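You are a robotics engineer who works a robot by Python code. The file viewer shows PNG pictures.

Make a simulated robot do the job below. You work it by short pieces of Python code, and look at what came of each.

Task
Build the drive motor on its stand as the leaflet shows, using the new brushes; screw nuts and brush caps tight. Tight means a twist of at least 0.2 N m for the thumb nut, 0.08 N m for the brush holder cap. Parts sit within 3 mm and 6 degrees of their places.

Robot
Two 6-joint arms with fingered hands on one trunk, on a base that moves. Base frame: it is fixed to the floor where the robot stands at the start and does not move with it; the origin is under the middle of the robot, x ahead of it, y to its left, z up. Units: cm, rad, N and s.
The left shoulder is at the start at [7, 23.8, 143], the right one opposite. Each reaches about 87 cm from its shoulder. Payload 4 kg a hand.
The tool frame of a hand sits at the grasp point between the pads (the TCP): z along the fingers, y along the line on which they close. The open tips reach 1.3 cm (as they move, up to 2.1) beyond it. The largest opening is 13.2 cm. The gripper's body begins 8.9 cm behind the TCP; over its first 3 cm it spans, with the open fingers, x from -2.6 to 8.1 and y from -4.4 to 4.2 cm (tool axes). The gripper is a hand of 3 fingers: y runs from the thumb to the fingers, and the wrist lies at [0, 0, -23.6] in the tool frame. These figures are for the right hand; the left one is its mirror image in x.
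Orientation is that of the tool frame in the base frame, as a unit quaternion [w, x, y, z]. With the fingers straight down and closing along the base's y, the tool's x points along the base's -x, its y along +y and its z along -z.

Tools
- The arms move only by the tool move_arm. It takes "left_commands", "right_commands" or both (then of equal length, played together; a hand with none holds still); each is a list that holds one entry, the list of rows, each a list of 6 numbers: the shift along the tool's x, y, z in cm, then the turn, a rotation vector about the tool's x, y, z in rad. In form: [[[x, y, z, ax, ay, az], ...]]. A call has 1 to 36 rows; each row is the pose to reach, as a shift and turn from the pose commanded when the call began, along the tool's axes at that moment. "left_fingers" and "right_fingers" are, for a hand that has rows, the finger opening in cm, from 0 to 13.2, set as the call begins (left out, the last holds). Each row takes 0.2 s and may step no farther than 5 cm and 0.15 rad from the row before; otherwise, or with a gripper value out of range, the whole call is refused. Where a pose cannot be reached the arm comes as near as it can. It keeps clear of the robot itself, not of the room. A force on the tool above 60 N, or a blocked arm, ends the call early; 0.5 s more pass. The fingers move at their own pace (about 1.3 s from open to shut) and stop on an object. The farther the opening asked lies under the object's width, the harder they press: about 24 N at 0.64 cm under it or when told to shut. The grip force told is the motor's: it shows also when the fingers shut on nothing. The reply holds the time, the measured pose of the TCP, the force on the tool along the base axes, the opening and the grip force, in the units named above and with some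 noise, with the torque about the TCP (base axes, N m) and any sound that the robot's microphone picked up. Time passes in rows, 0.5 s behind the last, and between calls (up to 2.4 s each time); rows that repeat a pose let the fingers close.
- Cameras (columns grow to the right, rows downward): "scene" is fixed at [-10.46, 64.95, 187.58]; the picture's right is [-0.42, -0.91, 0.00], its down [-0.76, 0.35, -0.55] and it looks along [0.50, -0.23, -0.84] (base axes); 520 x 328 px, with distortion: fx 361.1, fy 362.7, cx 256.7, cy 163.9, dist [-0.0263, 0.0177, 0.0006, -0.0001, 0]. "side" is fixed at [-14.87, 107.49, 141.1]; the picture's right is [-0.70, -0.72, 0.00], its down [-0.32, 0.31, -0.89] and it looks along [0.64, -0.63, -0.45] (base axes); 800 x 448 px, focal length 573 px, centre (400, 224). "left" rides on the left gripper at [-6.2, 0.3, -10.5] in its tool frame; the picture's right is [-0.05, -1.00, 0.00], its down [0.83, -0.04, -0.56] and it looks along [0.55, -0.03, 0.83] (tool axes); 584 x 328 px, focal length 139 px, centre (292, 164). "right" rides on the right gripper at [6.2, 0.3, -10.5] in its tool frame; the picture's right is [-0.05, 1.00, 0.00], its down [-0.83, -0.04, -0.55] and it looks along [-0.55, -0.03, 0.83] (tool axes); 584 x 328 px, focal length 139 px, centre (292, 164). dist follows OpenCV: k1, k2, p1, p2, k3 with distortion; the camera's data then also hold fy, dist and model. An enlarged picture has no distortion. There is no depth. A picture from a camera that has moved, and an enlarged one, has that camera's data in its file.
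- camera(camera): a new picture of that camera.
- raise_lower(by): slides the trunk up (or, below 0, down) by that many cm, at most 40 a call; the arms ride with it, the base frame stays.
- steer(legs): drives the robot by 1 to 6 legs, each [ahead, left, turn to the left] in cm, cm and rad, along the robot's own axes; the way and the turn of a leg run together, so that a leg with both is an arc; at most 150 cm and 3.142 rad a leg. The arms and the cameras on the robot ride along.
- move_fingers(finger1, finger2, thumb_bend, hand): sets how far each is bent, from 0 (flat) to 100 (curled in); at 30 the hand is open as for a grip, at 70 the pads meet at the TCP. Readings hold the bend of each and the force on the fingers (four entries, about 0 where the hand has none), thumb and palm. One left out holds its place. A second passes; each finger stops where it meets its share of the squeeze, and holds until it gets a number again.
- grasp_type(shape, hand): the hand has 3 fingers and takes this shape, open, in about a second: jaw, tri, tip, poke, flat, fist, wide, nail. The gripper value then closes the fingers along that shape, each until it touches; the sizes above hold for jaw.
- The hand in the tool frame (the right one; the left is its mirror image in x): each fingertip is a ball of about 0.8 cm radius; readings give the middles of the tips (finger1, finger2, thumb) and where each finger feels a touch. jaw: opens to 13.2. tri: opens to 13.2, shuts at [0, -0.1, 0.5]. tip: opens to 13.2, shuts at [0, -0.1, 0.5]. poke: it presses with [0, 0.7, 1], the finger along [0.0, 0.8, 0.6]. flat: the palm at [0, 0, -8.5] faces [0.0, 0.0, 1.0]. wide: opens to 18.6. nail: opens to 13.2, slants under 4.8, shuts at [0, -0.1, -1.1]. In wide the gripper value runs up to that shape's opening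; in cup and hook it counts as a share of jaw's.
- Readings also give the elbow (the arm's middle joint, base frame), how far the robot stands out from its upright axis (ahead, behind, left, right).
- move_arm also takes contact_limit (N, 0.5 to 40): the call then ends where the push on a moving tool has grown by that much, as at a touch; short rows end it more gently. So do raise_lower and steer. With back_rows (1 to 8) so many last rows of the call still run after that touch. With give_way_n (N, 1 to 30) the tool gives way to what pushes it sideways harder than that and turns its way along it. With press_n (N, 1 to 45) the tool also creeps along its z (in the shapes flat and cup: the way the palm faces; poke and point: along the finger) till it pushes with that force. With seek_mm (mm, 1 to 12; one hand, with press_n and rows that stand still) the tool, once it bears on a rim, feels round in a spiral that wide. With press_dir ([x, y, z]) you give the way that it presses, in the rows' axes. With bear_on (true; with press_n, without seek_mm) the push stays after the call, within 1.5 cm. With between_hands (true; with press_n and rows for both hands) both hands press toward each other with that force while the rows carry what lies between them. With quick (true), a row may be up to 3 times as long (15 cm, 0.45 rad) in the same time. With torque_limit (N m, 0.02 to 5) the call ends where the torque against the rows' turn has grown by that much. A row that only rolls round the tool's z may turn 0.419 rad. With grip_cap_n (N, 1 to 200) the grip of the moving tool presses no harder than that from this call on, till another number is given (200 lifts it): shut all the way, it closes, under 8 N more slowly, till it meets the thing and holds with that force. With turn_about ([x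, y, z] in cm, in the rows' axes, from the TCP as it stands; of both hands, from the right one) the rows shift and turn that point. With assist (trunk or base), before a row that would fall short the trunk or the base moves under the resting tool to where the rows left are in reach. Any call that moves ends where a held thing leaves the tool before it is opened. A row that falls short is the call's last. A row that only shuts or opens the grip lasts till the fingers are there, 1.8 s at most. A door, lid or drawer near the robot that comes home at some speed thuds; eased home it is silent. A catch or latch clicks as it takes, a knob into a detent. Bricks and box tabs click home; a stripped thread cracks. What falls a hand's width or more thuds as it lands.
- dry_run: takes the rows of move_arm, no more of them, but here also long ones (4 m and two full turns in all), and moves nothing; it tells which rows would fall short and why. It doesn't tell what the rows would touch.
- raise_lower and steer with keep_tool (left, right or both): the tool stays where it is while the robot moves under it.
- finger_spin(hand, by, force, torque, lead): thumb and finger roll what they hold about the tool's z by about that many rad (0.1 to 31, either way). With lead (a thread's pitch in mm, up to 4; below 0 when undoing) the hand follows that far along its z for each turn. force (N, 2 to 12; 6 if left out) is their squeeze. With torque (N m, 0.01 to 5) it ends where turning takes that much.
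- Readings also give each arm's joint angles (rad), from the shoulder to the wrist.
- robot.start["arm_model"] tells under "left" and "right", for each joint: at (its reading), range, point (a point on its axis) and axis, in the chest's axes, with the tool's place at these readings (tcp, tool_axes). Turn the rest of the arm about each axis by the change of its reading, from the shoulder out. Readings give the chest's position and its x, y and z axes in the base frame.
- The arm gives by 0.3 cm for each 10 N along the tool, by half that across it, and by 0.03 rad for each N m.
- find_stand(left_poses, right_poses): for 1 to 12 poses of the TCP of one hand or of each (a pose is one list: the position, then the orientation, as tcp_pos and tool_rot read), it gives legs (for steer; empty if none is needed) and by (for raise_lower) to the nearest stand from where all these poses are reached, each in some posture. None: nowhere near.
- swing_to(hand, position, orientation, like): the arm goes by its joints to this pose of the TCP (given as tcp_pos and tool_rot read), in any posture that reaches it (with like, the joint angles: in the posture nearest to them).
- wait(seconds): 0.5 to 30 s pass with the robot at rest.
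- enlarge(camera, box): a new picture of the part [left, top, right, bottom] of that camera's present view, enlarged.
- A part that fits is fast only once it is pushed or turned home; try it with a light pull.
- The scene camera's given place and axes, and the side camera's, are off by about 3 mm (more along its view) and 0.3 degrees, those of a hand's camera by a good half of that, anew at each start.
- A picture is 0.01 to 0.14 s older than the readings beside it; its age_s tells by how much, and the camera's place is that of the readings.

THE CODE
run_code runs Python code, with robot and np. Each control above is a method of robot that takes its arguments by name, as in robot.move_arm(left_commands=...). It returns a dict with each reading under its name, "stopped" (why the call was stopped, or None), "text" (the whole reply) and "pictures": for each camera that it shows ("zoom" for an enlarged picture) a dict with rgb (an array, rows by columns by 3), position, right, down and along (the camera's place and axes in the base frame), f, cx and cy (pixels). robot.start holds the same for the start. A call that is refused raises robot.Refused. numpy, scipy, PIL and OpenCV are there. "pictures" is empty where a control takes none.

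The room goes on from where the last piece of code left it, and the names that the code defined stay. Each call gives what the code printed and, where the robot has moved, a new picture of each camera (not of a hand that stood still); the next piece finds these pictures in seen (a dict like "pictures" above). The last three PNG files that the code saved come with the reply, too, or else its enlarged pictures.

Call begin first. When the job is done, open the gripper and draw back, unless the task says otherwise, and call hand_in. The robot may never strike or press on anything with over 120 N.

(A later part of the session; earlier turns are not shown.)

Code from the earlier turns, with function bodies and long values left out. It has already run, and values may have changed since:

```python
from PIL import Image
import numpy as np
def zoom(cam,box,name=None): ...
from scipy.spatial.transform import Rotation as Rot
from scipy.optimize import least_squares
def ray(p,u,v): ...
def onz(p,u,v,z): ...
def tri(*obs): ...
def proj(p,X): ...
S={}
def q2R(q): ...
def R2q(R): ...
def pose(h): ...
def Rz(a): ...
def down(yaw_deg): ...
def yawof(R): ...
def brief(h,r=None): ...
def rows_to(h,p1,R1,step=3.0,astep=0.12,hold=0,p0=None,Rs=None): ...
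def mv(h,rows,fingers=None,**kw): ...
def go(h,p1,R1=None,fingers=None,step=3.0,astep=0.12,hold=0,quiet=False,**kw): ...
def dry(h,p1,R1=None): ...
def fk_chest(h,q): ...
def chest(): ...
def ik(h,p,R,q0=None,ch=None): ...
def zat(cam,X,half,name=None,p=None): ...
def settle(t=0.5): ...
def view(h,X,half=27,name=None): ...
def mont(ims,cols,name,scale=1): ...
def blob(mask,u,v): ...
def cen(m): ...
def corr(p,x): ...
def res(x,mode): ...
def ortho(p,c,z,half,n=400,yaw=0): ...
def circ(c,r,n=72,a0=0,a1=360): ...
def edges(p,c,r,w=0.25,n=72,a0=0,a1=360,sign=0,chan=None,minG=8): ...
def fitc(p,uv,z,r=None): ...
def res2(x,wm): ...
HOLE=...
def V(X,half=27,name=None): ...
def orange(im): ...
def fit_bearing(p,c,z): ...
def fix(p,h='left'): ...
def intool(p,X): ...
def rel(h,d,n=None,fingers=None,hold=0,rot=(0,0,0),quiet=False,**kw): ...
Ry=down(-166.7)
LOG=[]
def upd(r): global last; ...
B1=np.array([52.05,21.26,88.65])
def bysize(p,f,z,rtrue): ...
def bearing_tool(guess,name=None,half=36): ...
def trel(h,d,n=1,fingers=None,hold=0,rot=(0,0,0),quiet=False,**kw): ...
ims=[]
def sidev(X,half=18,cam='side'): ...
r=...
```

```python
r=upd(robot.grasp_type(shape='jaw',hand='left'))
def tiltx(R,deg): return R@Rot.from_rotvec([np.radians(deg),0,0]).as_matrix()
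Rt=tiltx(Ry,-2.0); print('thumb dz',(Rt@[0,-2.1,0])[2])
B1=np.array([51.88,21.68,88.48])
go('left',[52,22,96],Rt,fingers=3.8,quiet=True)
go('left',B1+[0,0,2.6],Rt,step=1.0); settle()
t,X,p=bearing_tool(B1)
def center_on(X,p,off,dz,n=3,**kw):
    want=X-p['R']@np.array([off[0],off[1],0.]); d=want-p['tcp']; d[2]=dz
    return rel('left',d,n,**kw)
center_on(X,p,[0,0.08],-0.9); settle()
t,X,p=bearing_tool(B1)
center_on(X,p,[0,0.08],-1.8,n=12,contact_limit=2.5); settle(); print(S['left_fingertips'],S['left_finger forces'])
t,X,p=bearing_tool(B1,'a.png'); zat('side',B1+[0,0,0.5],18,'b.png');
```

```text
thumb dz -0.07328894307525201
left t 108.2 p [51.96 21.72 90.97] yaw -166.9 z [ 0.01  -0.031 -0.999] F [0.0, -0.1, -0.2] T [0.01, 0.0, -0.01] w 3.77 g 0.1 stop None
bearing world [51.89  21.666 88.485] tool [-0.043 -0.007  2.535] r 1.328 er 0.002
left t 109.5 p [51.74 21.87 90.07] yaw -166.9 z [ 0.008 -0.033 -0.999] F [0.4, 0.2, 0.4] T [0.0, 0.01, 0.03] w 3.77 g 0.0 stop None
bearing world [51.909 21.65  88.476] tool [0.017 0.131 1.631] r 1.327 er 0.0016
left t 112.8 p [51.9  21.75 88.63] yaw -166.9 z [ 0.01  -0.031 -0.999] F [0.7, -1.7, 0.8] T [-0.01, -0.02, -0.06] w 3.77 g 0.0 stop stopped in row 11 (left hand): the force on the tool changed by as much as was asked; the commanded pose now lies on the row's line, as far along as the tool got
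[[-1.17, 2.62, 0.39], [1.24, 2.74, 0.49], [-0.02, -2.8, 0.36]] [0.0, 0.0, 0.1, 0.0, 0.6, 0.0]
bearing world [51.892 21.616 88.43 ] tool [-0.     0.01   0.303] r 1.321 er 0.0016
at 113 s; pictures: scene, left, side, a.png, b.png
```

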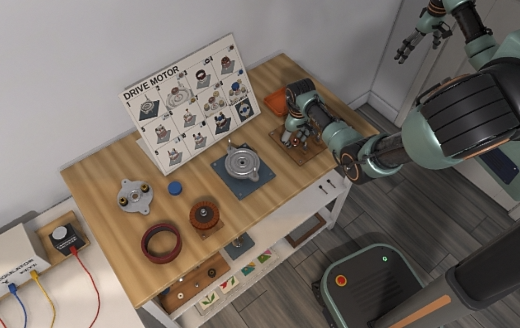

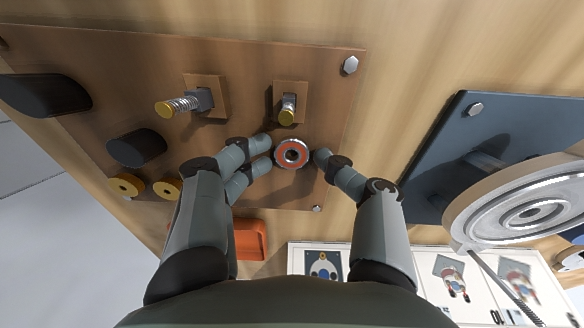

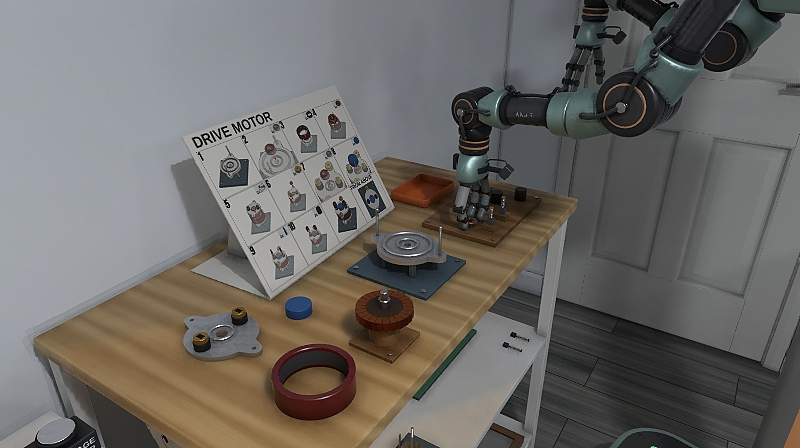

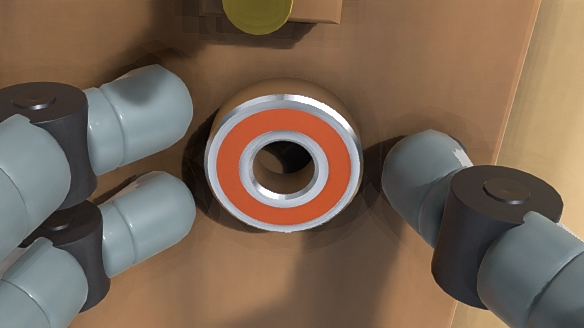

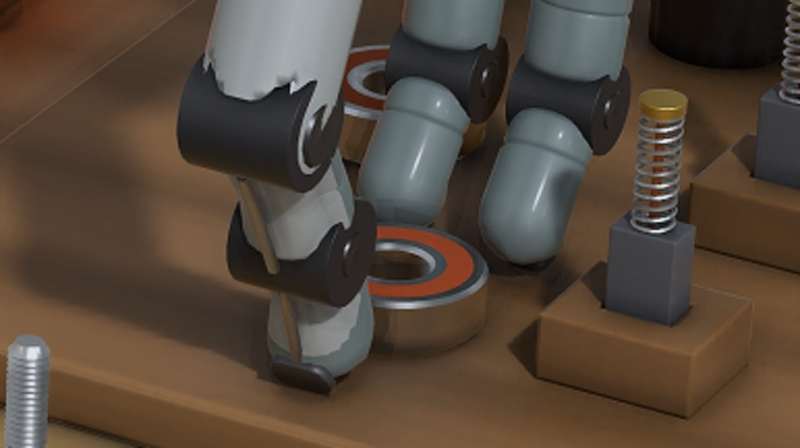

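```python
def fing(): print('   tips',S['left_fingertips'],'ff',S['left_finger forces'],'w',S['left_width'],'g',S['left_grip_force'])
r=trel('left',[0,0,0],1,fingers=3.0,hold=3); fing()
t,X,p=bearing_tool(B1)
r=trel('left',[0,0,0],1,hold=7,press_n=8); fing()
t,X,p=bearing_tool(B1,'a.png'); zat('side',B1+[0,0,0.5],18,'b.png'); print(r['text'])
```

```text
left t 114.8 p [51.9  21.65 88.75] yaw -166.9 z [ 0.01  -0.033 -0.999] F [0.4, -0.4, 1.0] T [0.0, 0.0, 0.0] w 2.61 g 1.1 stop None
   tips [[-1.26, 2.11, 0.49], [1.16, 2.2, 0.47], [0.05, -2.23, 0.37]] ff [0.4, 0.8, 0.0, 0.1, 0.9, 0.0] w 2.61 g 1.1
bearing world [51.956 21.466 88.476] tool [0.034 0.13  0.358] r 1.326 er 0.0028
left t 116.5 p [51.89 21.7  88.72] yaw -166.7 z [ 0.013 -0.025 -1.   ] F [-2.3, -0.1, 7.6] T [0.14, 0.13, 0.04] w 2.86 g 0.8 stop None
   tips [[-1.16, 2.22, 0.51], [1.18, 2.32, 0.46], [-0.04, -2.21, 0.34]] ff [0.3, 0.5, 0.1, 0.0, 7.7, 0.1] w 2.86 g 0.8
bearing world [51.963 21.518 88.497] tool [0.017 0.159 0.211] r 1.329 er 0.0016
time_s: 116.5
left_tcp_pos: [51.89, 21.7, 88.72]
left_tool_rot: [0.013, 0.993, 0.116, 0.005]
left_force: [-2.3, -0.1, 7.6]
left_mean force: [-1.13, 0.04, 6.57]
left_wrist_torque: [0.14, 0.13, 0.04]
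left_width: 2.86
left_grip_force: 0.8
left_shape: jaw
left_bend: [61.0, 61.0, 62.0]
left_finger forces: [0.3, 0.5, 0.1, 0.0, 7.7, 0.1]
left_fingertips: [[-1.16, 2.22, 0.51], [1.18, 2.32, 0.46], [-0.04, -2.21, 0.34]]
left_touch: [-, [0.88, 1.57, 0.61], [-0.3, -2.31, 1.27]]
left_joint angles: [0.339, -0.03, 0.0, 1.091, -0.005, -1.414, -1.33]
left_elbow: [20.51, 23.03, 119.65]
right_tcp_pos: [54.5, -23.76, 108.96]
right_tool_rot: [0.0, 0.001, 1.0, -0.001]
right_force: [0.2, -0.1, -0.1]
right_mean force: [0.03, 0.11, -0.07]
right_wrist_torque: [0.0, 0.0, -0.02]
right_width: 13.19
right_grip_force: 0.0
right_shape: jaw
right_bend: [30.0, 30.0, 30.0]
right_finger forces: [0.0, 0.0, 0.0, 0.0, 0.1, 0.0]
right_fingertips: [[1.11, 7.35, 0.44], [-1.22, 7.38, 0.47], [0.1, -7.45, 0.35]]
right_joint angles: [0.48, -0.002, 0.0, 1.536, -0.002, -2.012, -1.573]
right_elbow: [24.63, -23.63, 121.84]
left joints allow a turn about the tool's z of: [1.571, -4.189]
trunk travel left (down, up): [-93.5, 0.5]
robot x, y, heading: [-0.3, 0.09, 0.001]
stands out: [58.3, 23.5, 29.4, 32.4]
chest position: [0.21, -0.01, 148.95]
chest axes: [[1.0, 0.0, -0.0017], [0.0, 1.0, 0.0004], [0.0017, -0.0004, 1.0]]
at 117 s; pictures: scene, left, side, a.png, b.png
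```

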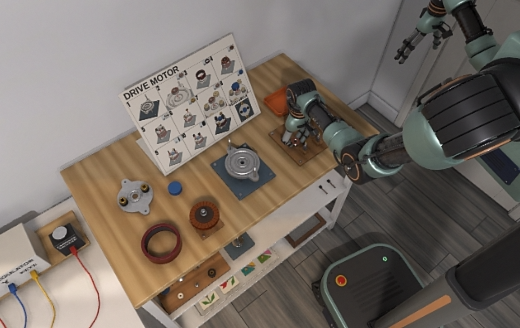

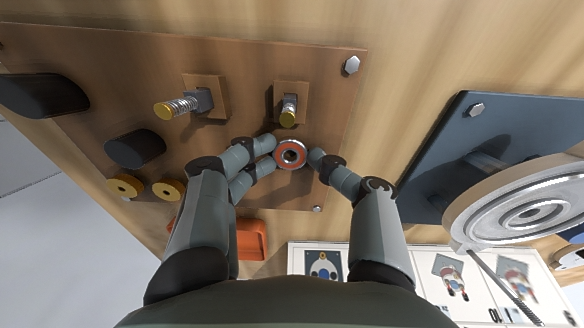

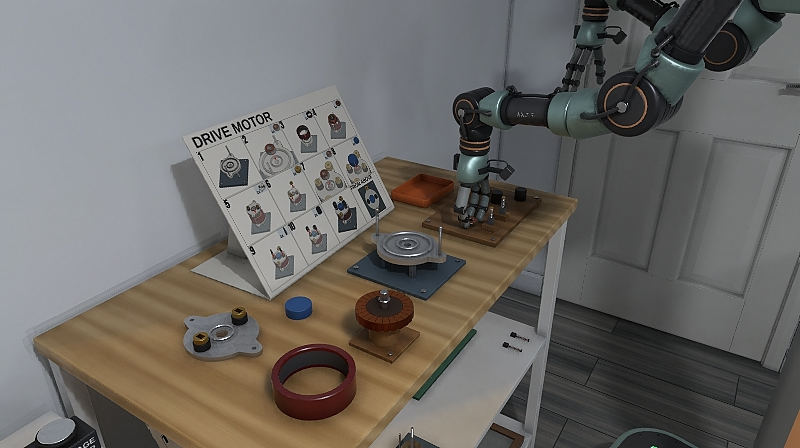

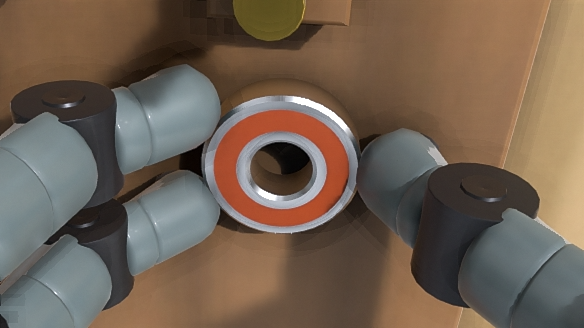

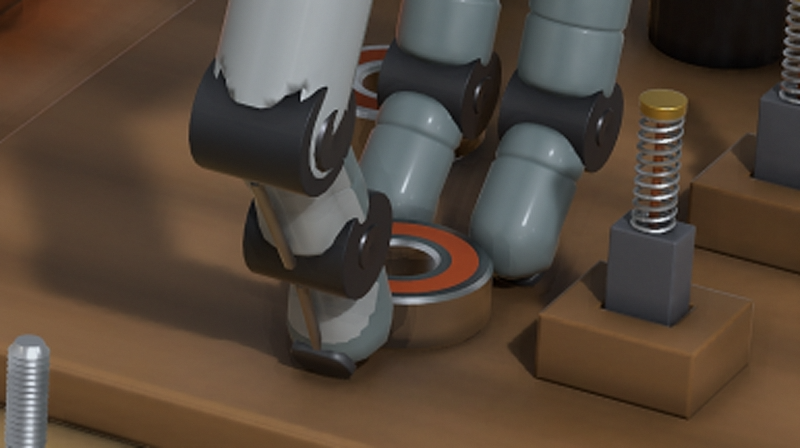

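```python
r=trel('left',[0,0,0],1,fingers=0,hold=7,press_n=6,grip_cap_n=3); fing(); print(r.get('left_touch'))
t,X,p=bearing_tool(B1)
r=rel('left',[0,0,0.8],n=3); fing(); print(r.get('left_touch'))
def fit_tilt(p,guess,r=1.327,rin=0.875):
    """3D circle fit of both orange edges; returns centre (world), normal"""
    c=np.array(guess,float)
    f,er=fit_bearing(p,c,c[2]); c=np.array([f[0],f[1],c[2]])
    e=edges(p,c,f[2],0.25,sign=-1,chan=orange); 
    D=np.array([ray(p,u,v)[1] for u,v in e]); o=p['position']
    def rs(x):
        n=np.array([x[3],x[4],1.]); n/=np.linalg.norm(n); s=((x[:3]-o)@n)/(D@n)
        return np.linalg.norm(o+D*s[:,None]-x[:3],axis=1)-r
    s=least_squares(rs,np.r_[c,0,0],loss='cauchy',f_scale=0.01)
    print('  tilt fit: centre',s.x[:3],'tool',intool(p,s.x[:3]),'tilt deg',np.degrees(s.x[3:]),'er',np.median(np.abs(s.fun)).round(4)); return s.x
for i in range(3):
    g=pose('left')[0]-[0,0,0.22]; p=V(g,27,'a.png'); fit_tilt(p,g); settle(2); fing()
zat('side',B1+[0,0,0.5],18,'b.png');
```

```text
left t 118.3 p [51.89 21.73 88.73] yaw -166.7 z [ 0.015 -0.024 -1.   ] F [-0.8, 0.4, 5.5] T [0.12, 0.07, 0.0] w 2.77 g 2.7 stop None
   tips [[-1.16, 2.22, 0.51], [1.18, 2.17, 0.54], [0.03, -2.11, 0.42]] ff [0.7, 1.1, 0.0, 0.0, 7.2, 0.1] w 2.77 g 2.7
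[[-0.82, 1.46, 0.55], [0.84, 1.63, 0.61], [-0.25, -2.09, 1.08]]
bearing world [51.96  21.574 88.508] tool [0.021 0.137 0.214] r 1.331 er 0.003
left t 119.2 p [51.82 21.81 89.01] yaw -166.9 z [ 0.019 -0.028 -0.999] F [0.6, 0.3, -0.3] T [-0.04, 0.03, 0.02] w 2.72 g 3.1 stop None
   tips [[-1.17, 2.12, 0.56], [1.18, 2.17, 0.54], [0.03, -2.11, 0.42]] ff [0.6, 1.4, 0.1, 0.1, 1.9, 0.1] w 2.72 g 3.1
[[-0.78, 1.49, 0.63], [0.97, 1.47, 0.51], [-0.01, -1.45, 0.62]]
  tilt fit: centre [51.958 21.599 88.842] tool [0.014 0.11  0.25 ] tilt deg [-2.281  2.547] er 0.0014
   tips [[-1.17, 2.12, 0.56], [1.18, 2.17, 0.54], [0.03, -2.11, 0.42]] ff [0.6, 1.5, 0.0, 0.0, 1.9, 0.0] w 2.72 g 3.4
  tilt fit: centre [51.975 21.573 88.849] tool [0.011 0.114 0.242] tilt deg [-2.574  2.47 ] er 0.0014
   tips [[-1.17, 2.12, 0.56], [1.18, 2.17, 0.54], [0.03, -2.11, 0.42]] ff [0.6, 1.5, 0.1, 0.0, 2.0, 0.1] w 2.72 g 2.9
  tilt fit: centre [51.975 21.573 88.844] tool [0.011 0.114 0.242] tilt deg [-2.58   2.424] er 0.0013
   tips [[-1.17, 2.12, 0.56], [1.18, 2.17, 0.54], [0.03, -2.11, 0.42]] ff [0.6, 1.6, 0.0, 0.1, 1.9, 0.0] w 2.72 g 3.6
at 125 s; pictures: scene, left, side, a.png, b.png
```

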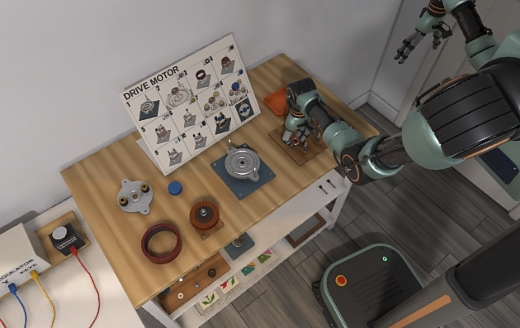

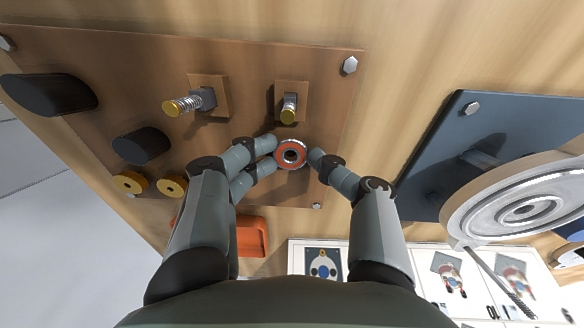

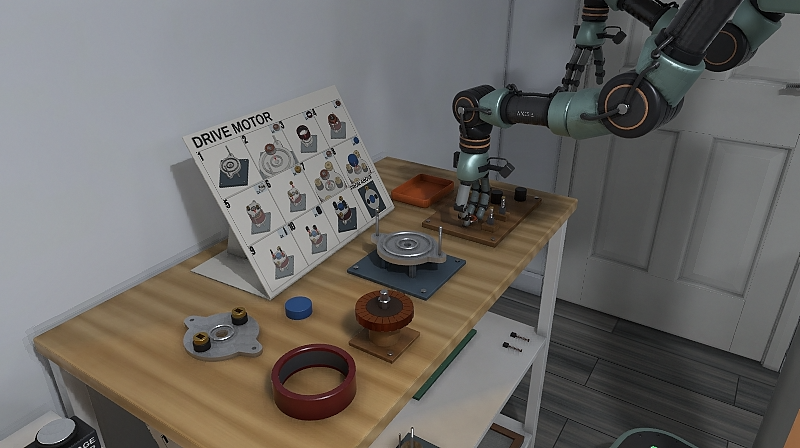

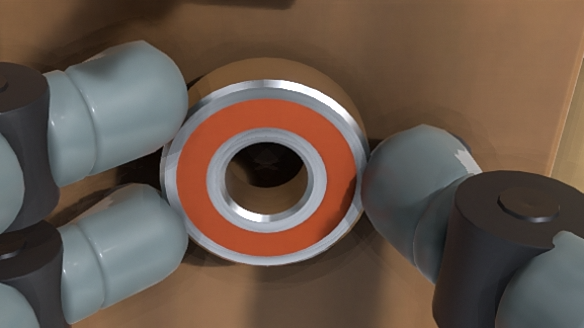

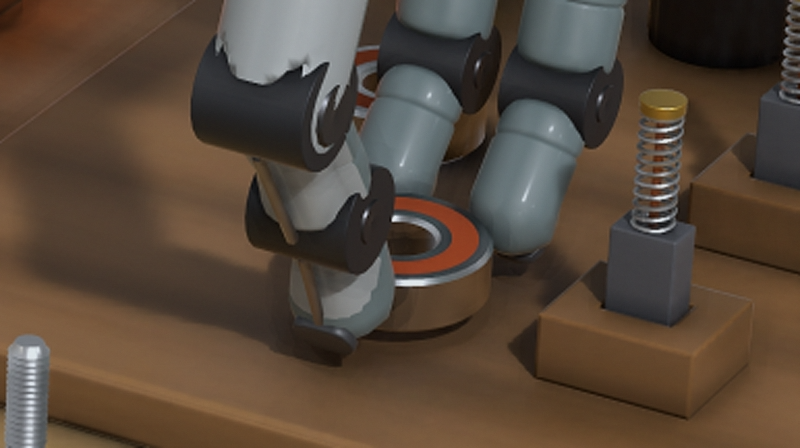

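```python
rel('left',[0,0,6.5],n=9); fing()
P,R=pose('left')
Rl=Rot.from_rotvec(np.cross([-0.035,0.037,1],[0,0,1])).as_matrix()@R
print(Rl[:,2])
go('left',[HOLE[0],HOLE[1],95.5],Rl,step=1.5); settle(1); fing()
g=pose('left')[0]-[0,0,0.24]; p=V(g,36,'a.png'); x=fit_tilt(p,g)
zat('side',HOLE+[0,0,2],30,'b.png');
```

```text
left t 127.5 p [51.8  21.64 95.81] yaw -166.9 z [ 0.019 -0.028 -0.999] F [-0.4, 0.2, 0.1] T [-0.01, -0.01, -0.02] w 2.72 g 3.4 stop None
   tips [[-1.17, 2.12, 0.56], [1.18, 2.17, 0.54], [0.03, -2.11, 0.42]] ff [0.6, 1.4, 0.0, 0.0, 1.8, 0.1] w 2.72 g 3.4
[-0.016  0.009 -1.   ]
left t 130.3 p [50.41 36.71 95.66] yaw -166.9 z [-0.012  0.003 -1.   ] F [-0.1, -0.1, 0.5] T [0.02, -0.03, 0.01] w 1.64 g 0.1 stop stopped in row 12 (left hand): the held thing left the tool; the commanded pose is now the measured one
   tips [[-1.18, 0.55, 0.46], [1.28, 0.51, 0.49], [-0.03, -0.51, 0.38]] ff [0.1, 0.0, 0.0, 0.0, 0.1, 0.0] w 0.0 g 3.2
  tilt fit: centre [51.316 37.179 94.722] tool [ 0.969 -0.181  0.96 ] tilt deg [ 5.007 15.541] er 0.0978
at 132 s; pictures: scene, left, side, a.png, b.png
```

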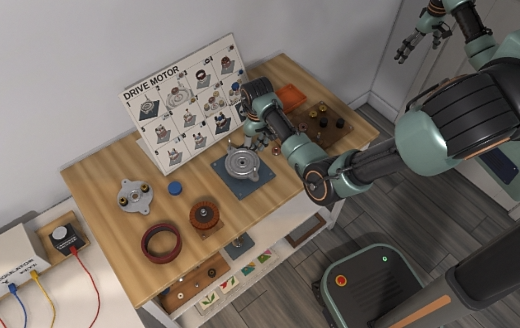

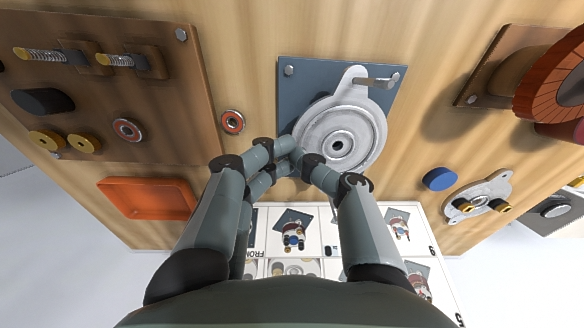

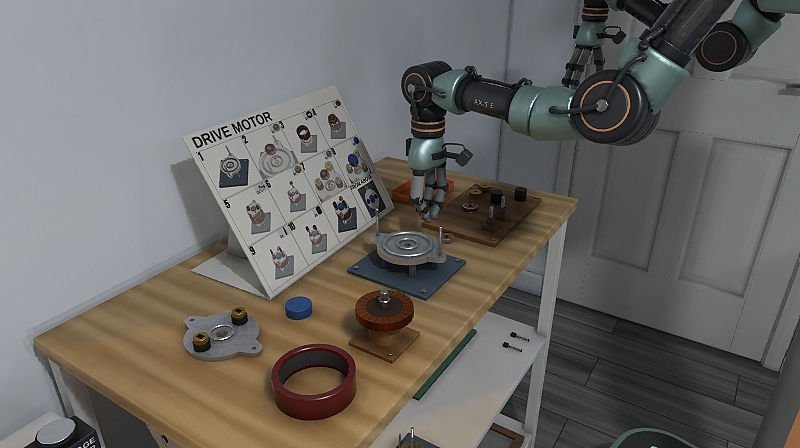

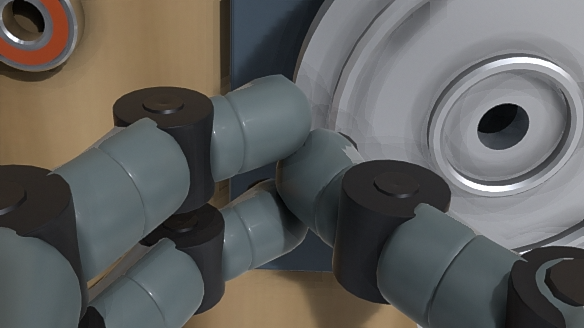

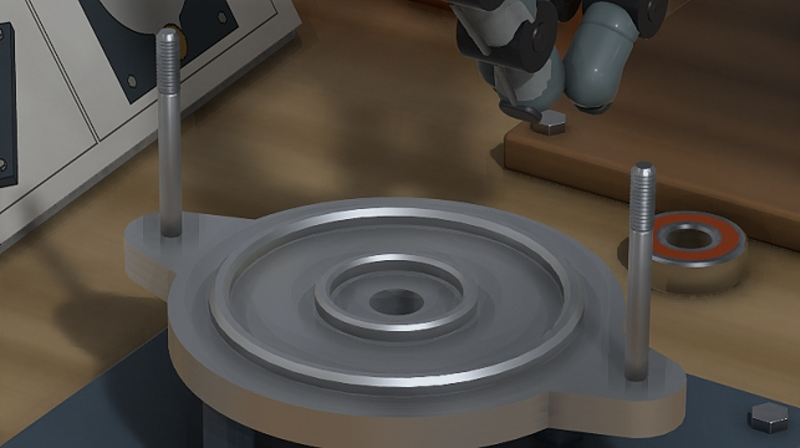

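```python
print(LOG[-2])
go('left',[50,30,97],Ry,fingers=4.2,step=1.5); settle()
p0=fix(robot.camera(camera='left')['pictures']['left'])
g=np.array([49.7,28.9,87.3])
p=V(g,60,'a.png')
im=p['rgb'].astype(float); m=blob(orange(im)>150,292,164); c=cen(m); g=onz(p,*c,87.3); print(g)
t,X,p=bearing_tool(g,half=60); 
Image.fromarray(ortho(p,X,87.45,6,600,13.3)).save('b.png')
```

```text
time_s: 130.3
left_tcp_pos: [50.41, 36.71, 95.66]
left_tool_rot: [-0.002, 0.993, 0.114, -0.006]
left_force: [-0.1, -0.1, 0.5]
left_wrist_torque: [0.02, -0.03, 0.01]
left_width: 1.64
left_grip_force: 0.1
left_shape: jaw
left_bend: [65.0, 65.0, 65.0]
left_finger forces: [0.0, 0.0, 0.0, 0.0, 0.0, 0.0]
left_fingertips: [[-1.22, 1.68, 0.5], [1.16, 1.69, 0.55], [0.0, -1.53, 0.4]]
left_joint angles: [0.298, 0.305, 0.0, 1.316, 0.288, -1.634, -1.417]
left_elbow: [18.6, 33.64, 120.84]
right_tcp_pos: [54.57, -23.74, 108.91]
right_tool_rot: [0.0, 0.001, 1.0, -0.001]
right_force: [-0.8, 0.3, 0.5]
right_wrist_torque: [-0.01, -0.03, -0.01]
right_width: 13.19
right_grip_force: 0.1
right_shape: jaw
right_bend: [30.0, 30.0, 30.0]
right_finger forces: [0.1, 0.0, 0.0, 0.0, 0.0, 0.0]
right_fingertips: [[1.11, 7.35, 0.44], [-1.22, 7.38, 0.47], [0.1, -7.45, 0.35]]
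right_joint angles: [0.478, -0.002, 0.0, 1.539, -0.002, -2.014, -1.573]
right_elbow: [24.36, -23.53, 122.11]
left joints allow a turn about the tool's z of: [1.571, -4.363]
trunk travel left (down, up): [-93.5, 0.5]
robot x, y, heading: [-0.3, 0.09, 0.001]
stands out: [58.4, 23.5, 42.8, 32.3]
chest position: [0.39, -0.02, 148.86]
chest axes: [[1.0, 0.0, -0.0027], [0.0, 1.0, 0.0001], [0.0027, -0.0001, 1.0]]
stopped in row 12 (left hand): the held thing left the tool; the commanded pose is now the measured one
left t 133.2 p [49.96 30.01 96.95] yaw -166.7 z [-0.004 -0.    -1.   ] F [0.4, 0.0, -0.1] T [0.0, -0.01, -0.03] w 4.01 g 0.1 stop None
[51.96  28.742 87.3  ]
bearing world [51.978 28.759 87.422] tool [1.696 1.608 9.591] r 1.335 er 0.0079
at 134 s; pictures: scene, left, side, a.png, b.png
```

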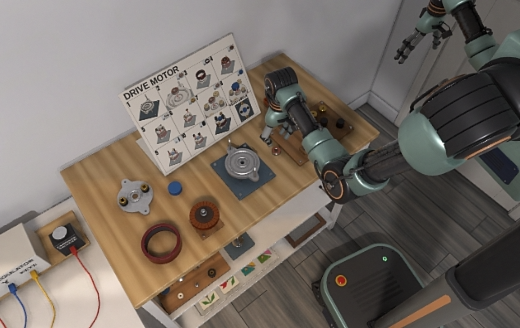

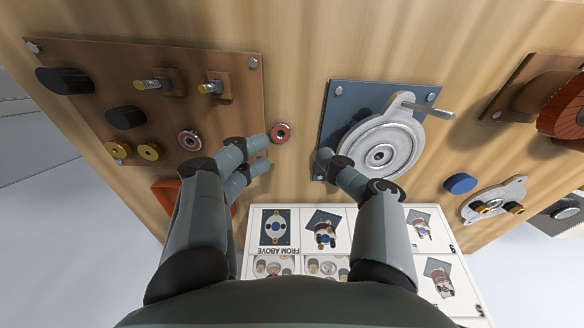

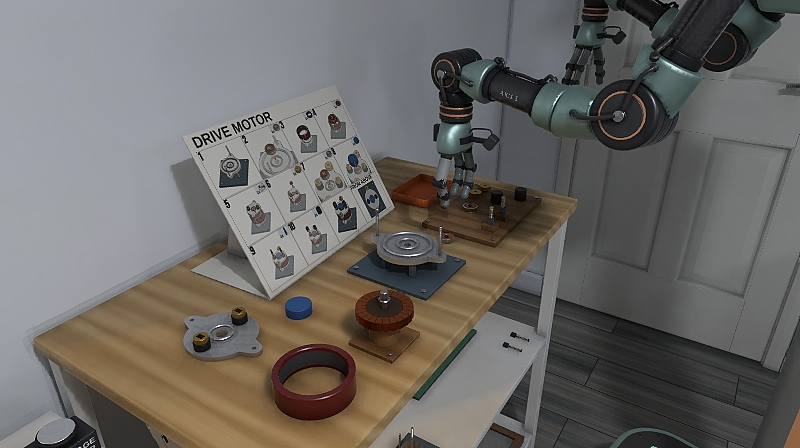

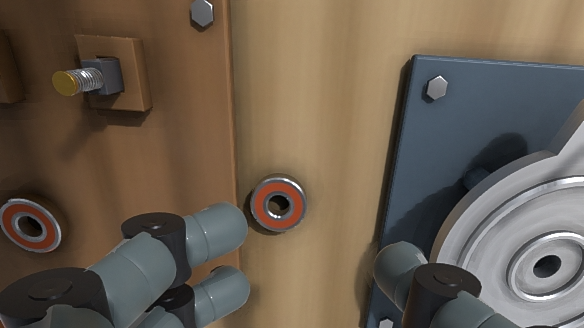

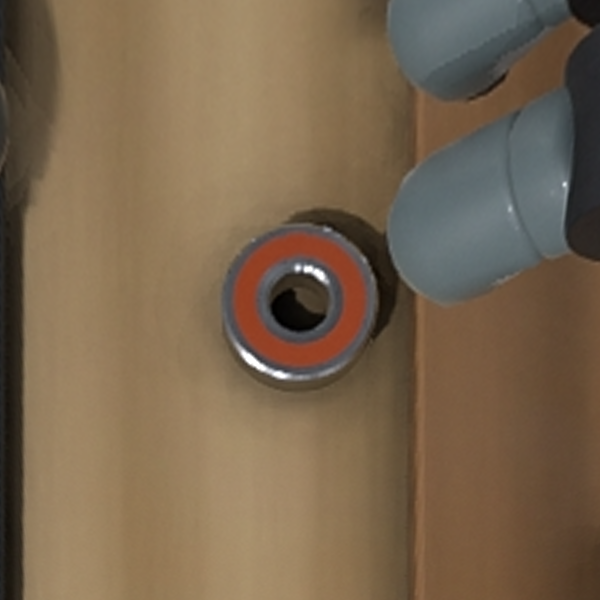

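```python
B1=np.array([51.98,28.76,87.40])
Ru=tiltx(down(-76.7),-1.5)
go('left',B1+[0,0,9],Ru,fingers=3.8,quiet=True)
go('left',B1+[0,0,3],Ru,step=1.5); settle()
t,X,p=bearing_tool(B1)
center_on(X,p,[0,0.08],-1.3); settle()
t,X,p=bearing_tool(B1)
center_on(X,p,[0,0.08],-1.9,n=13,contact_limit=2.5); settle(); fing(); print(S.get('left_touch'))
t,X,p=bearing_tool(B1,'a.png'); zat('scene',B1+[0,0,0.5],22,'b.png');
```

```text
left t 138.0 p [52.03 28.77 90.37] yaw -76.6 z [ 0.028  0.006 -1.   ] F [0.2, 0.2, -0.3] T [0.02, 0.04, -0.01] w 3.74 g 0.1 stop None
bearing world [52.008 28.717 87.278] tool [ 0.019 -0.085  3.14 ] r 1.315 er 0.0021
left t 139.6 p [51.81 28.78 89.15] yaw -76.6 z [ 0.028  0.006 -1.   ] F [-0.5, 0.1, 0.1] T [-0.01, -0.02, 0.0] w 3.74 g 0.0 stop None
bearing world [51.92  28.722 87.269] tool [-0.07   0.067  1.907] r 1.313 er 0.0017
left t 143.4 p [51.91 28.78 87.57] yaw -76.8 z [ 0.025  0.006 -1.   ] F [0.4, 0.5, 0.7] T [0.03, 0.02, 0.0] w 3.71 g 0.1 stop stopped in row 13 (left hand): the force on the tool changed by as much as was asked; the commanded pose now lies on the row's line, as far along as the tool got
   tips [[-1.19, 2.8, 0.6], [1.18, 2.65, 0.59], [-0.05, -2.78, 0.44]] ff [0.1, 0.1, 0.0, 0.1, 0.8, 0.0] w 3.77 g 0.0
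[None, None, [0.01, -3.09, 1.48]]
bearing world [51.95  28.707 87.328] tool [-0.041  0.014  0.26 ] r 1.318 er 0.0011
at 144 s; pictures: scene, left, side, a.png, b.png
```

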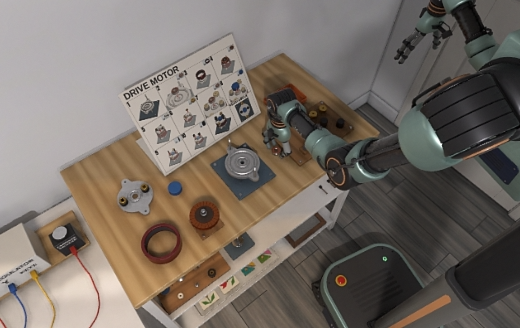

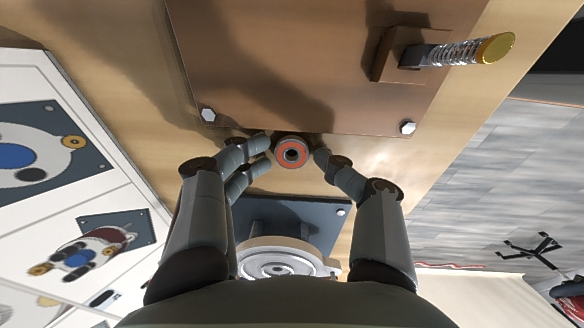

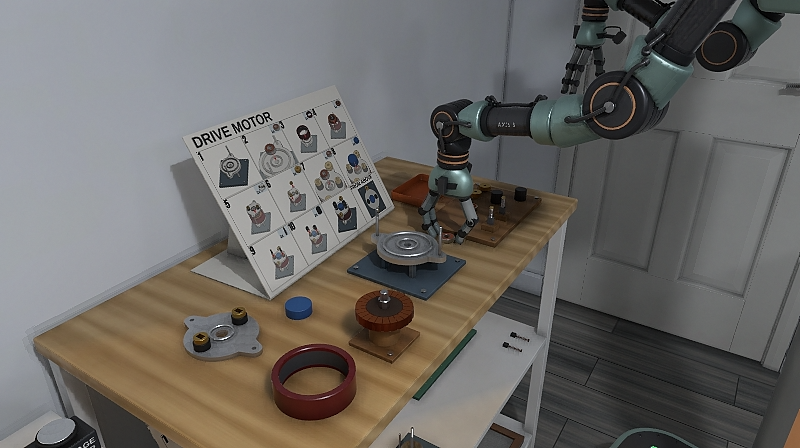

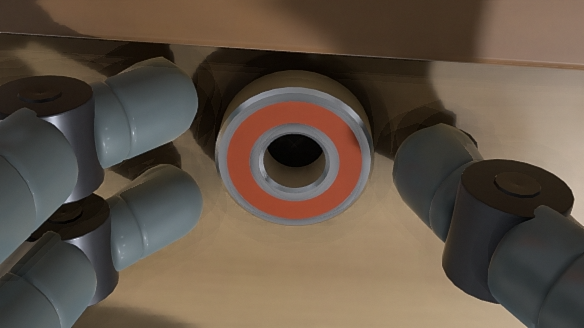

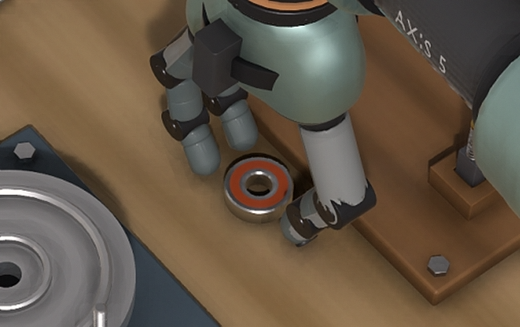

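```python
r=trel('left',[-0.04,-0.05,0],1,fingers=3.0,hold=3); fing()
r=trel('left',[0,0,0],1,hold=5,press_n=9); fing()
r=trel('left',[0,0,0],1,fingers=0,hold=7,press_n=9,grip_cap_n=4); fing(); print(r.get('left_touch'))
t,X,p=bearing_tool(B1)
r=rel('left',[0,0,1.0],n=4); fing(); print(r.get('left_touch'))
g=pose('left')[0]-[0,0,0.22]; p=V(g,27,'a.png'); fit_tilt(p,g)
if S['left_width']>2.45:
    r=rel('left',[0,0,2.0],n=5); fing()
    g=pose('left')[0]-[0,0,0.22]; p=V(g,27,'a.png'); fit_tilt(p,g)
```

```text
left t 145.7 p [51.89 28.65 87.53] yaw -76.8 z [ 0.027  0.009 -1.   ] F [0.1, -0.2, 0.8] T [-0.02, 0.0, 0.01] w 3.06 g 0.1 stop None
   tips [[-1.22, 2.27, 0.49], [1.28, 2.28, 0.51], [0.0, -2.35, 0.4]] ff [0.0, 0.1, 0.0, 0.0, 0.0, 0.0] w 3.06 g 0.1
left t 147.2 p [51.94 28.66 87.54] yaw -76.7 z [ 0.022  0.005 -1.   ] F [-2.5, 0.0, 7.8] T [-0.03, 0.25, -0.03] w 3.04 g 0.2 stop None
   tips [[-1.22, 2.27, 0.51], [1.28, 2.28, 0.51], [0.0, -2.35, 0.4]] ff [0.0, 0.0, 0.0, 0.0, 8.4, 0.0] w 3.04 g 0.2
left t 149.2 p [51.89 28.65 87.52] yaw -76.6 z [ 0.022  0.005 -1.   ] F [-4.1, 0.2, 8.9] T [-0.05, 0.24, 0.02] w 2.64 g 3.9 stop None
   tips [[-1.19, 1.89, 0.52], [1.21, 2.0, 0.57], [-0.01, -2.24, 0.42]] ff [1.0, 1.9, 0.0, 0.0, 10.5, 0.0] w 2.64 g 3.9
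[[-0.81, 1.29, 0.63], [0.8, 1.33, 0.62], [-0.01, -2.3, 1.15]]
bearing world [51.889 28.627 87.388] tool [ 0.007 -0.052  0.205] r 1.326 er 0.0018
left t 150.3 p [51.9  28.82 88.  ] yaw -76.7 z [ 0.028  0.006 -1.   ] F [-0.1, -0.8, 0.1] T [-0.01, 0.0, 0.02] w 2.52 g 3.7 stop None
   tips [[-1.19, 1.89, 0.52], [1.21, 2.0, 0.57], [0.04, -2.25, 0.41]] ff [1.3, 1.9, 0.0, 0.0, 3.2, 0.0] w 2.52 g 3.7
[[-0.81, 1.38, 0.63], [0.83, 1.51, 0.72], [0.14, -1.48, 0.52]]
  tilt fit: centre [51.933 28.78  87.752] tool [0.007 0.01  0.261] tilt deg [0.22  1.623] er 0.0021
left t 151.6 p [51.86 28.59 89.82] yaw -76.7 z [ 0.028  0.006 -1.   ] F [-1.1, -0.7, -0.7] T [-0.02, -0.01, 0.01] w 2.52 g 4.1 stop None
   tips [[-1.19, 1.89, 0.52], [1.21, 2.0, 0.57], [0.04, -2.25, 0.41]] ff [1.3, 1.9, 0.0, 0.0, 3.2, 0.0] w 2.52 g 4.1
  tilt fit: centre [51.867 28.613 89.647] tool [0.011 0.015 0.272] tilt deg [0.39  1.471] er 0.0017
at 152 s; pictures: scene, left, side, a.png
```

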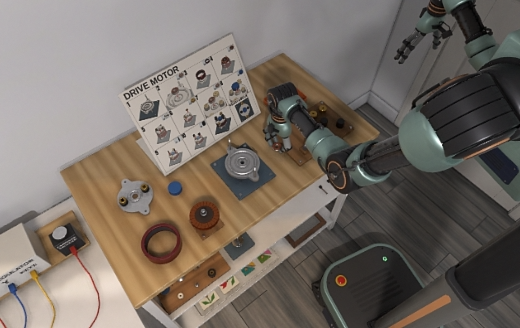

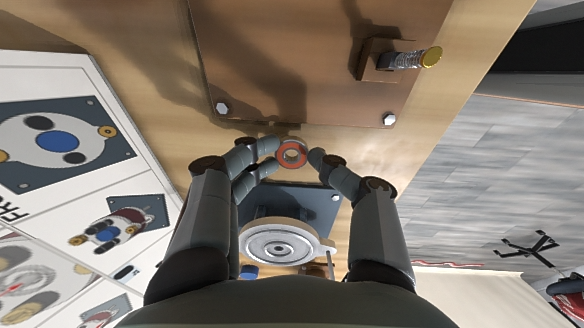

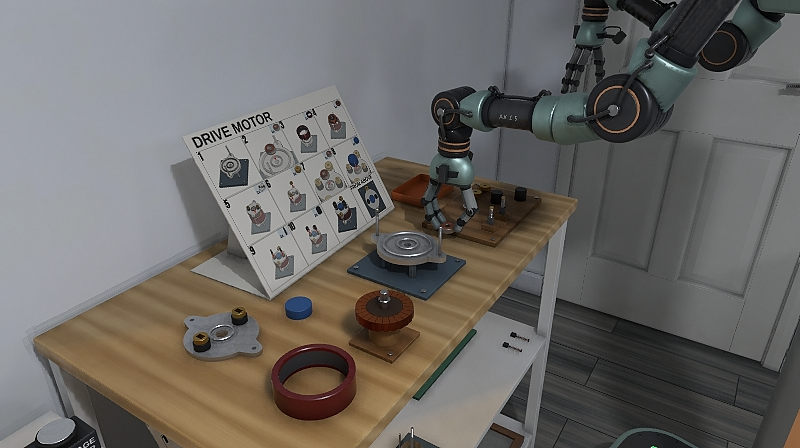

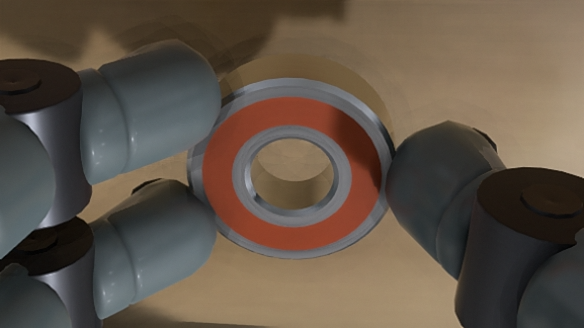

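```python
B2=np.array([56.54,15.95,88.5])
vdir=np.array([-np.sin(np.radians(13.3)),np.cos(np.radians(13.3)),0]); udir=np.array([vdir[1],-vdir[0],0])
rel('left',[0,0,0.5],n=2)
P,R=pose('left'); tgt=B2+vdir*4.2; d=tgt-P; d[2]=0
r=rel('left',d,n=20); fing()
if not r['stopped']:
    settle()
    g=pose('left')[0]-[0,0,0.26]; p=V(g,27); x=fit_tilt(p,g)
    t,X,p=bearing_tool(B2,'a.png',half=50)
```

```text
left t 152.4 p [51.88 28.6  90.52] yaw -76.7 z [ 0.028  0.006 -1.   ] F [0.6, 0.4, -0.4] T [0.01, -0.01, 0.02] w 2.52 g 4.2 stop None
left t 157.3 p [55.59 20.08 90.65] yaw -76.7 z [ 0.028  0.006 -1.   ] F [-0.3, -0.7, 0.1] T [0.0, 0.03, 0.0] w 2.52 g 3.6 stop None
   tips [[-1.19, 1.89, 0.52], [1.21, 2.0, 0.57], [0.04, -2.25, 0.41]] ff [1.4, 2.0, 0.0, 0.0, 3.3, 0.0] w 2.52 g 3.6
  tilt fit: centre [55.603 20.121 90.383] tool [0.006 0.015 0.265] tilt deg [0.495 1.485] er 0.0016
bearing world [56.534 15.883 88.575] tool [-4.333 -0.104  2.071] r 1.335 er 0.0023
at 158 s; pictures: scene, left, side, a.png
```

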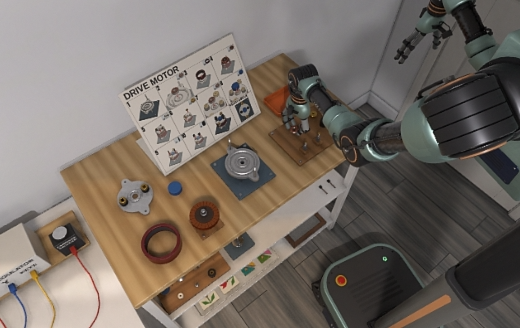

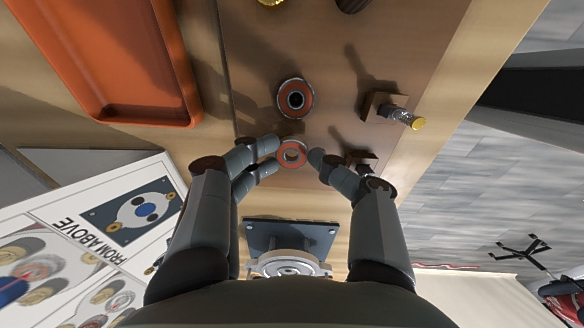

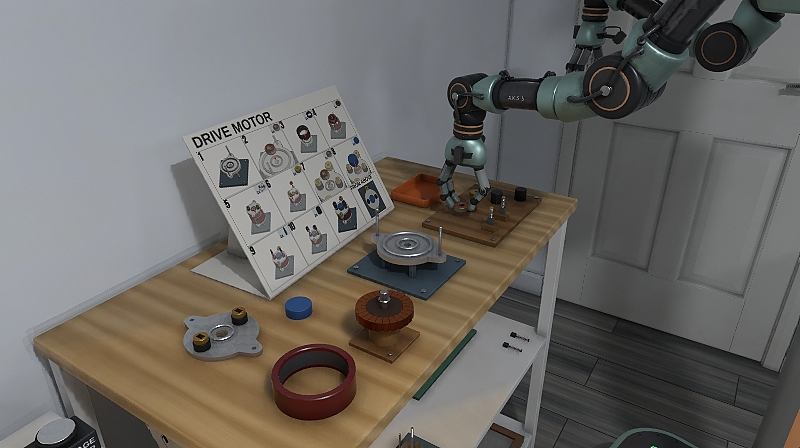

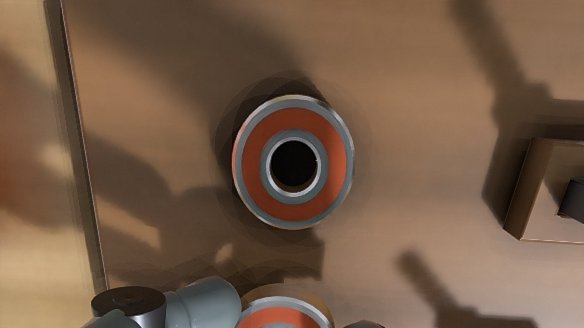

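```python
d=X-x[:3]; d[2]=-0.3
r=rel('left',d,n=10); settle(); fing()
r=rel('left',[0,0,-0.75],n=8,contact_limit=1.5); settle(); fing()
g=pose('left')[0]-[0,0,0.26]; p=V(g,27,'a.png'); x=fit_tilt(p,g)
zat('side',B2+[0,0,0.7],18,'b.png');
```

```text
left t 160.4 p [56.43 15.97 90.27] yaw -76.7 z [ 0.028  0.006 -1.   ] F [-0.4, -0.3, -0.3] T [0.03, -0.02, -0.01] w 2.54 g 4.5 stop None
   tips [[-1.19, 1.89, 0.52], [1.27, 1.9, 0.5], [0.04, -2.25, 0.41]] ff [1.2, 2.6, 0.0, 0.0, 3.6, 0.1] w 2.54 g 3.6
left t 163.1 p [56.4  16.15 89.66] yaw -76.7 z [ 0.028  0.006 -1.   ] F [-0.1, -0.6, 0.5] T [-0.02, -0.03, 0.03] w 2.57 g 3.9 stop stopped in row 8 (left hand): the force on the tool changed by as much as was asked; the commanded pose now lies on the row's line, as far along as the tool got
   tips [[-1.19, 1.89, 0.52], [1.13, 2.1, 0.51], [0.04, -2.25, 0.41]] ff [1.7, 2.1, 0.0, 0.0, 3.2, 0.0] w 2.57 g 4.0
  tilt fit: centre [56.413 16.051 89.467] tool [0.019 0.002 0.238] tilt deg [-0.08  -0.163] er 0.0016
at 164 s; pictures: scene, left, side, a.png, b.png
```

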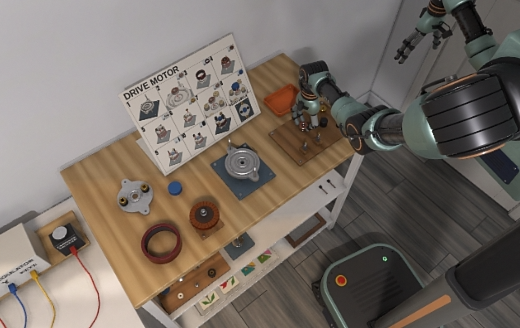

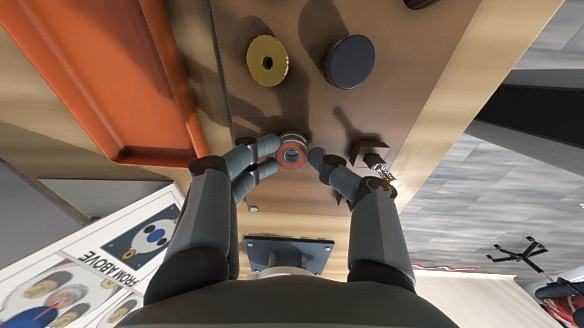

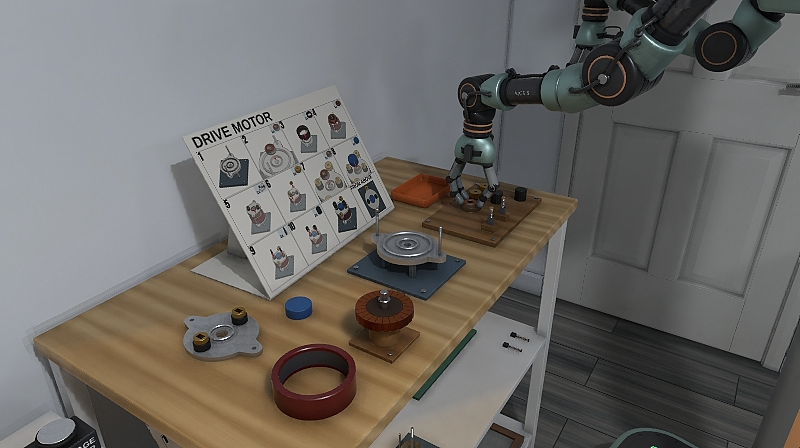

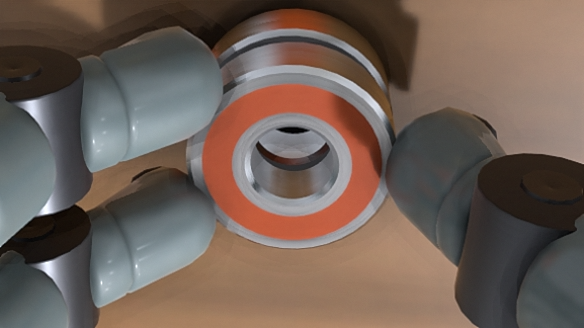

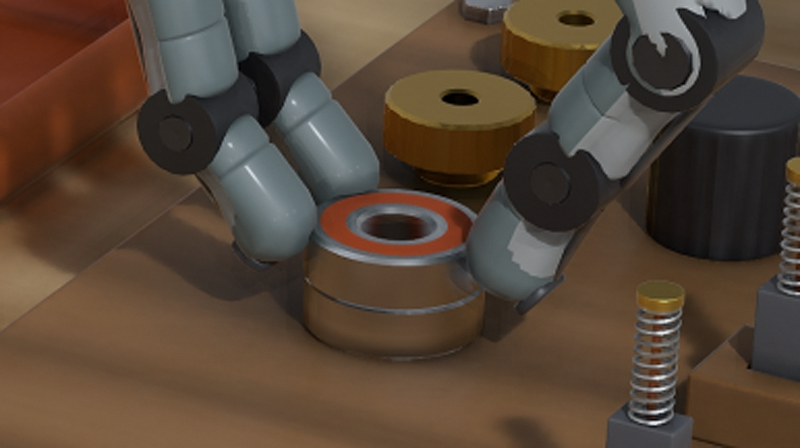

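```python
r=trel('left',[0,0,0],1,fingers=3.3,hold=3); fing()
g=np.array([56.41,16.05,89.47]); t,X,p=bearing_tool(g)
r=trel('left',[t[0],t[1]-0.08,t[2]-0.0],2); settle()
t,X,p=bearing_tool(g)
if abs(t[2])>0.08:
    r=trel('left',[t[0],t[1]-0.08,t[2]-0.0],2); settle(); t,X,p=bearing_tool(g)
r=trel('left',[0,0,0],1,fingers=0,hold=7,grip_cap_n=9); fing(); print(r.get('left_touch'))
t,X,p=bearing_tool(g)
r=rel('left',[0,0,1.0],n=4); settle(1.5); fing(); print(r.get('left_touch'))
g=pose('left')[0]; p=V(g,27,'a.png'); x=fit_tilt(p,g)
zat('side',B2+[0,0,1.2],18,'b.png');
```

```text
left t 165.2 p [56.4  15.99 89.6 ] yaw -76.7 z [ 0.028  0.006 -1.   ] F [0.1, 0.4, 0.1] T [-0.01, 0.01, 0.0] w 3.22 g 0.1 stop None
   tips [[-1.19, 2.41, 0.5], [1.14, 2.34, 0.49], [-0.04, -2.68, 0.41]] ff [0.1, 0.1, 0.0, 0.1, 0.0, 0.0] w 3.22 g 0.1
bearing world [56.414 15.995 89.446] tool [0.051 0.    0.228] r 1.324 er 0.0018
left t 166.1 p [56.46 16.02 89.53] yaw -76.7 z [ 0.028  0.006 -1.   ] F [0.0, -0.5, -0.2] T [-0.02, 0.01, -0.02] w 3.22 g 0.1 stop None
bearing world [56.514 15.98  89.5  ] tool [-0.041  0.004  0.043] r 1.331 er 0.0017
left t 168.9 p [56.49 16.02 89.54] yaw -76.7 z [ 0.028  0.006 -1.   ] F [1.1, 0.8, 0.4] T [-0.03, 0.02, -0.03] w 2.41 g 8.9 stop None
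   tips [[-1.16, 2.01, 0.53], [1.25, 2.1, 0.5], [-0.08, -1.97, 0.38]] ff [4.2, 4.8, 0.0, 0.1, 8.6, 0.0] w 2.41 g 8.9
[[-0.82, 1.57, 0.49], [0.91, 1.57, 0.49], [0.13, -1.46, 0.45]]
bearing world [56.655 16.004 89.543] tool [-0.041  0.15  -0.001] r 1.336 er 0.0039
left t 170.2 p [56.44 15.93 90.47] yaw -76.7 z [ 0.028  0.006 -1.   ] F [0.3, 0.3, 0.8] T [-0.01, 0.05, -0.01] w 2.41 g 9.5 stop None
   tips [[-1.16, 2.01, 0.53], [1.25, 2.1, 0.5], [-0.08, -1.97, 0.38]] ff [4.1, 4.9, 0.1, 0.0, 8.8, 0.0] w 2.41 g 9.2
[[-0.86, 1.59, 0.57], [0.84, 1.58, 0.48], [0.06, -1.36, 0.48]]
  tilt fit: centre [56.571 15.937 90.463] tool [-0.032  0.152  0.019] tilt deg [ 0.981 -0.468] er 0.0013
at 172 s; pictures: scene, left, side, a.png, b.png
```

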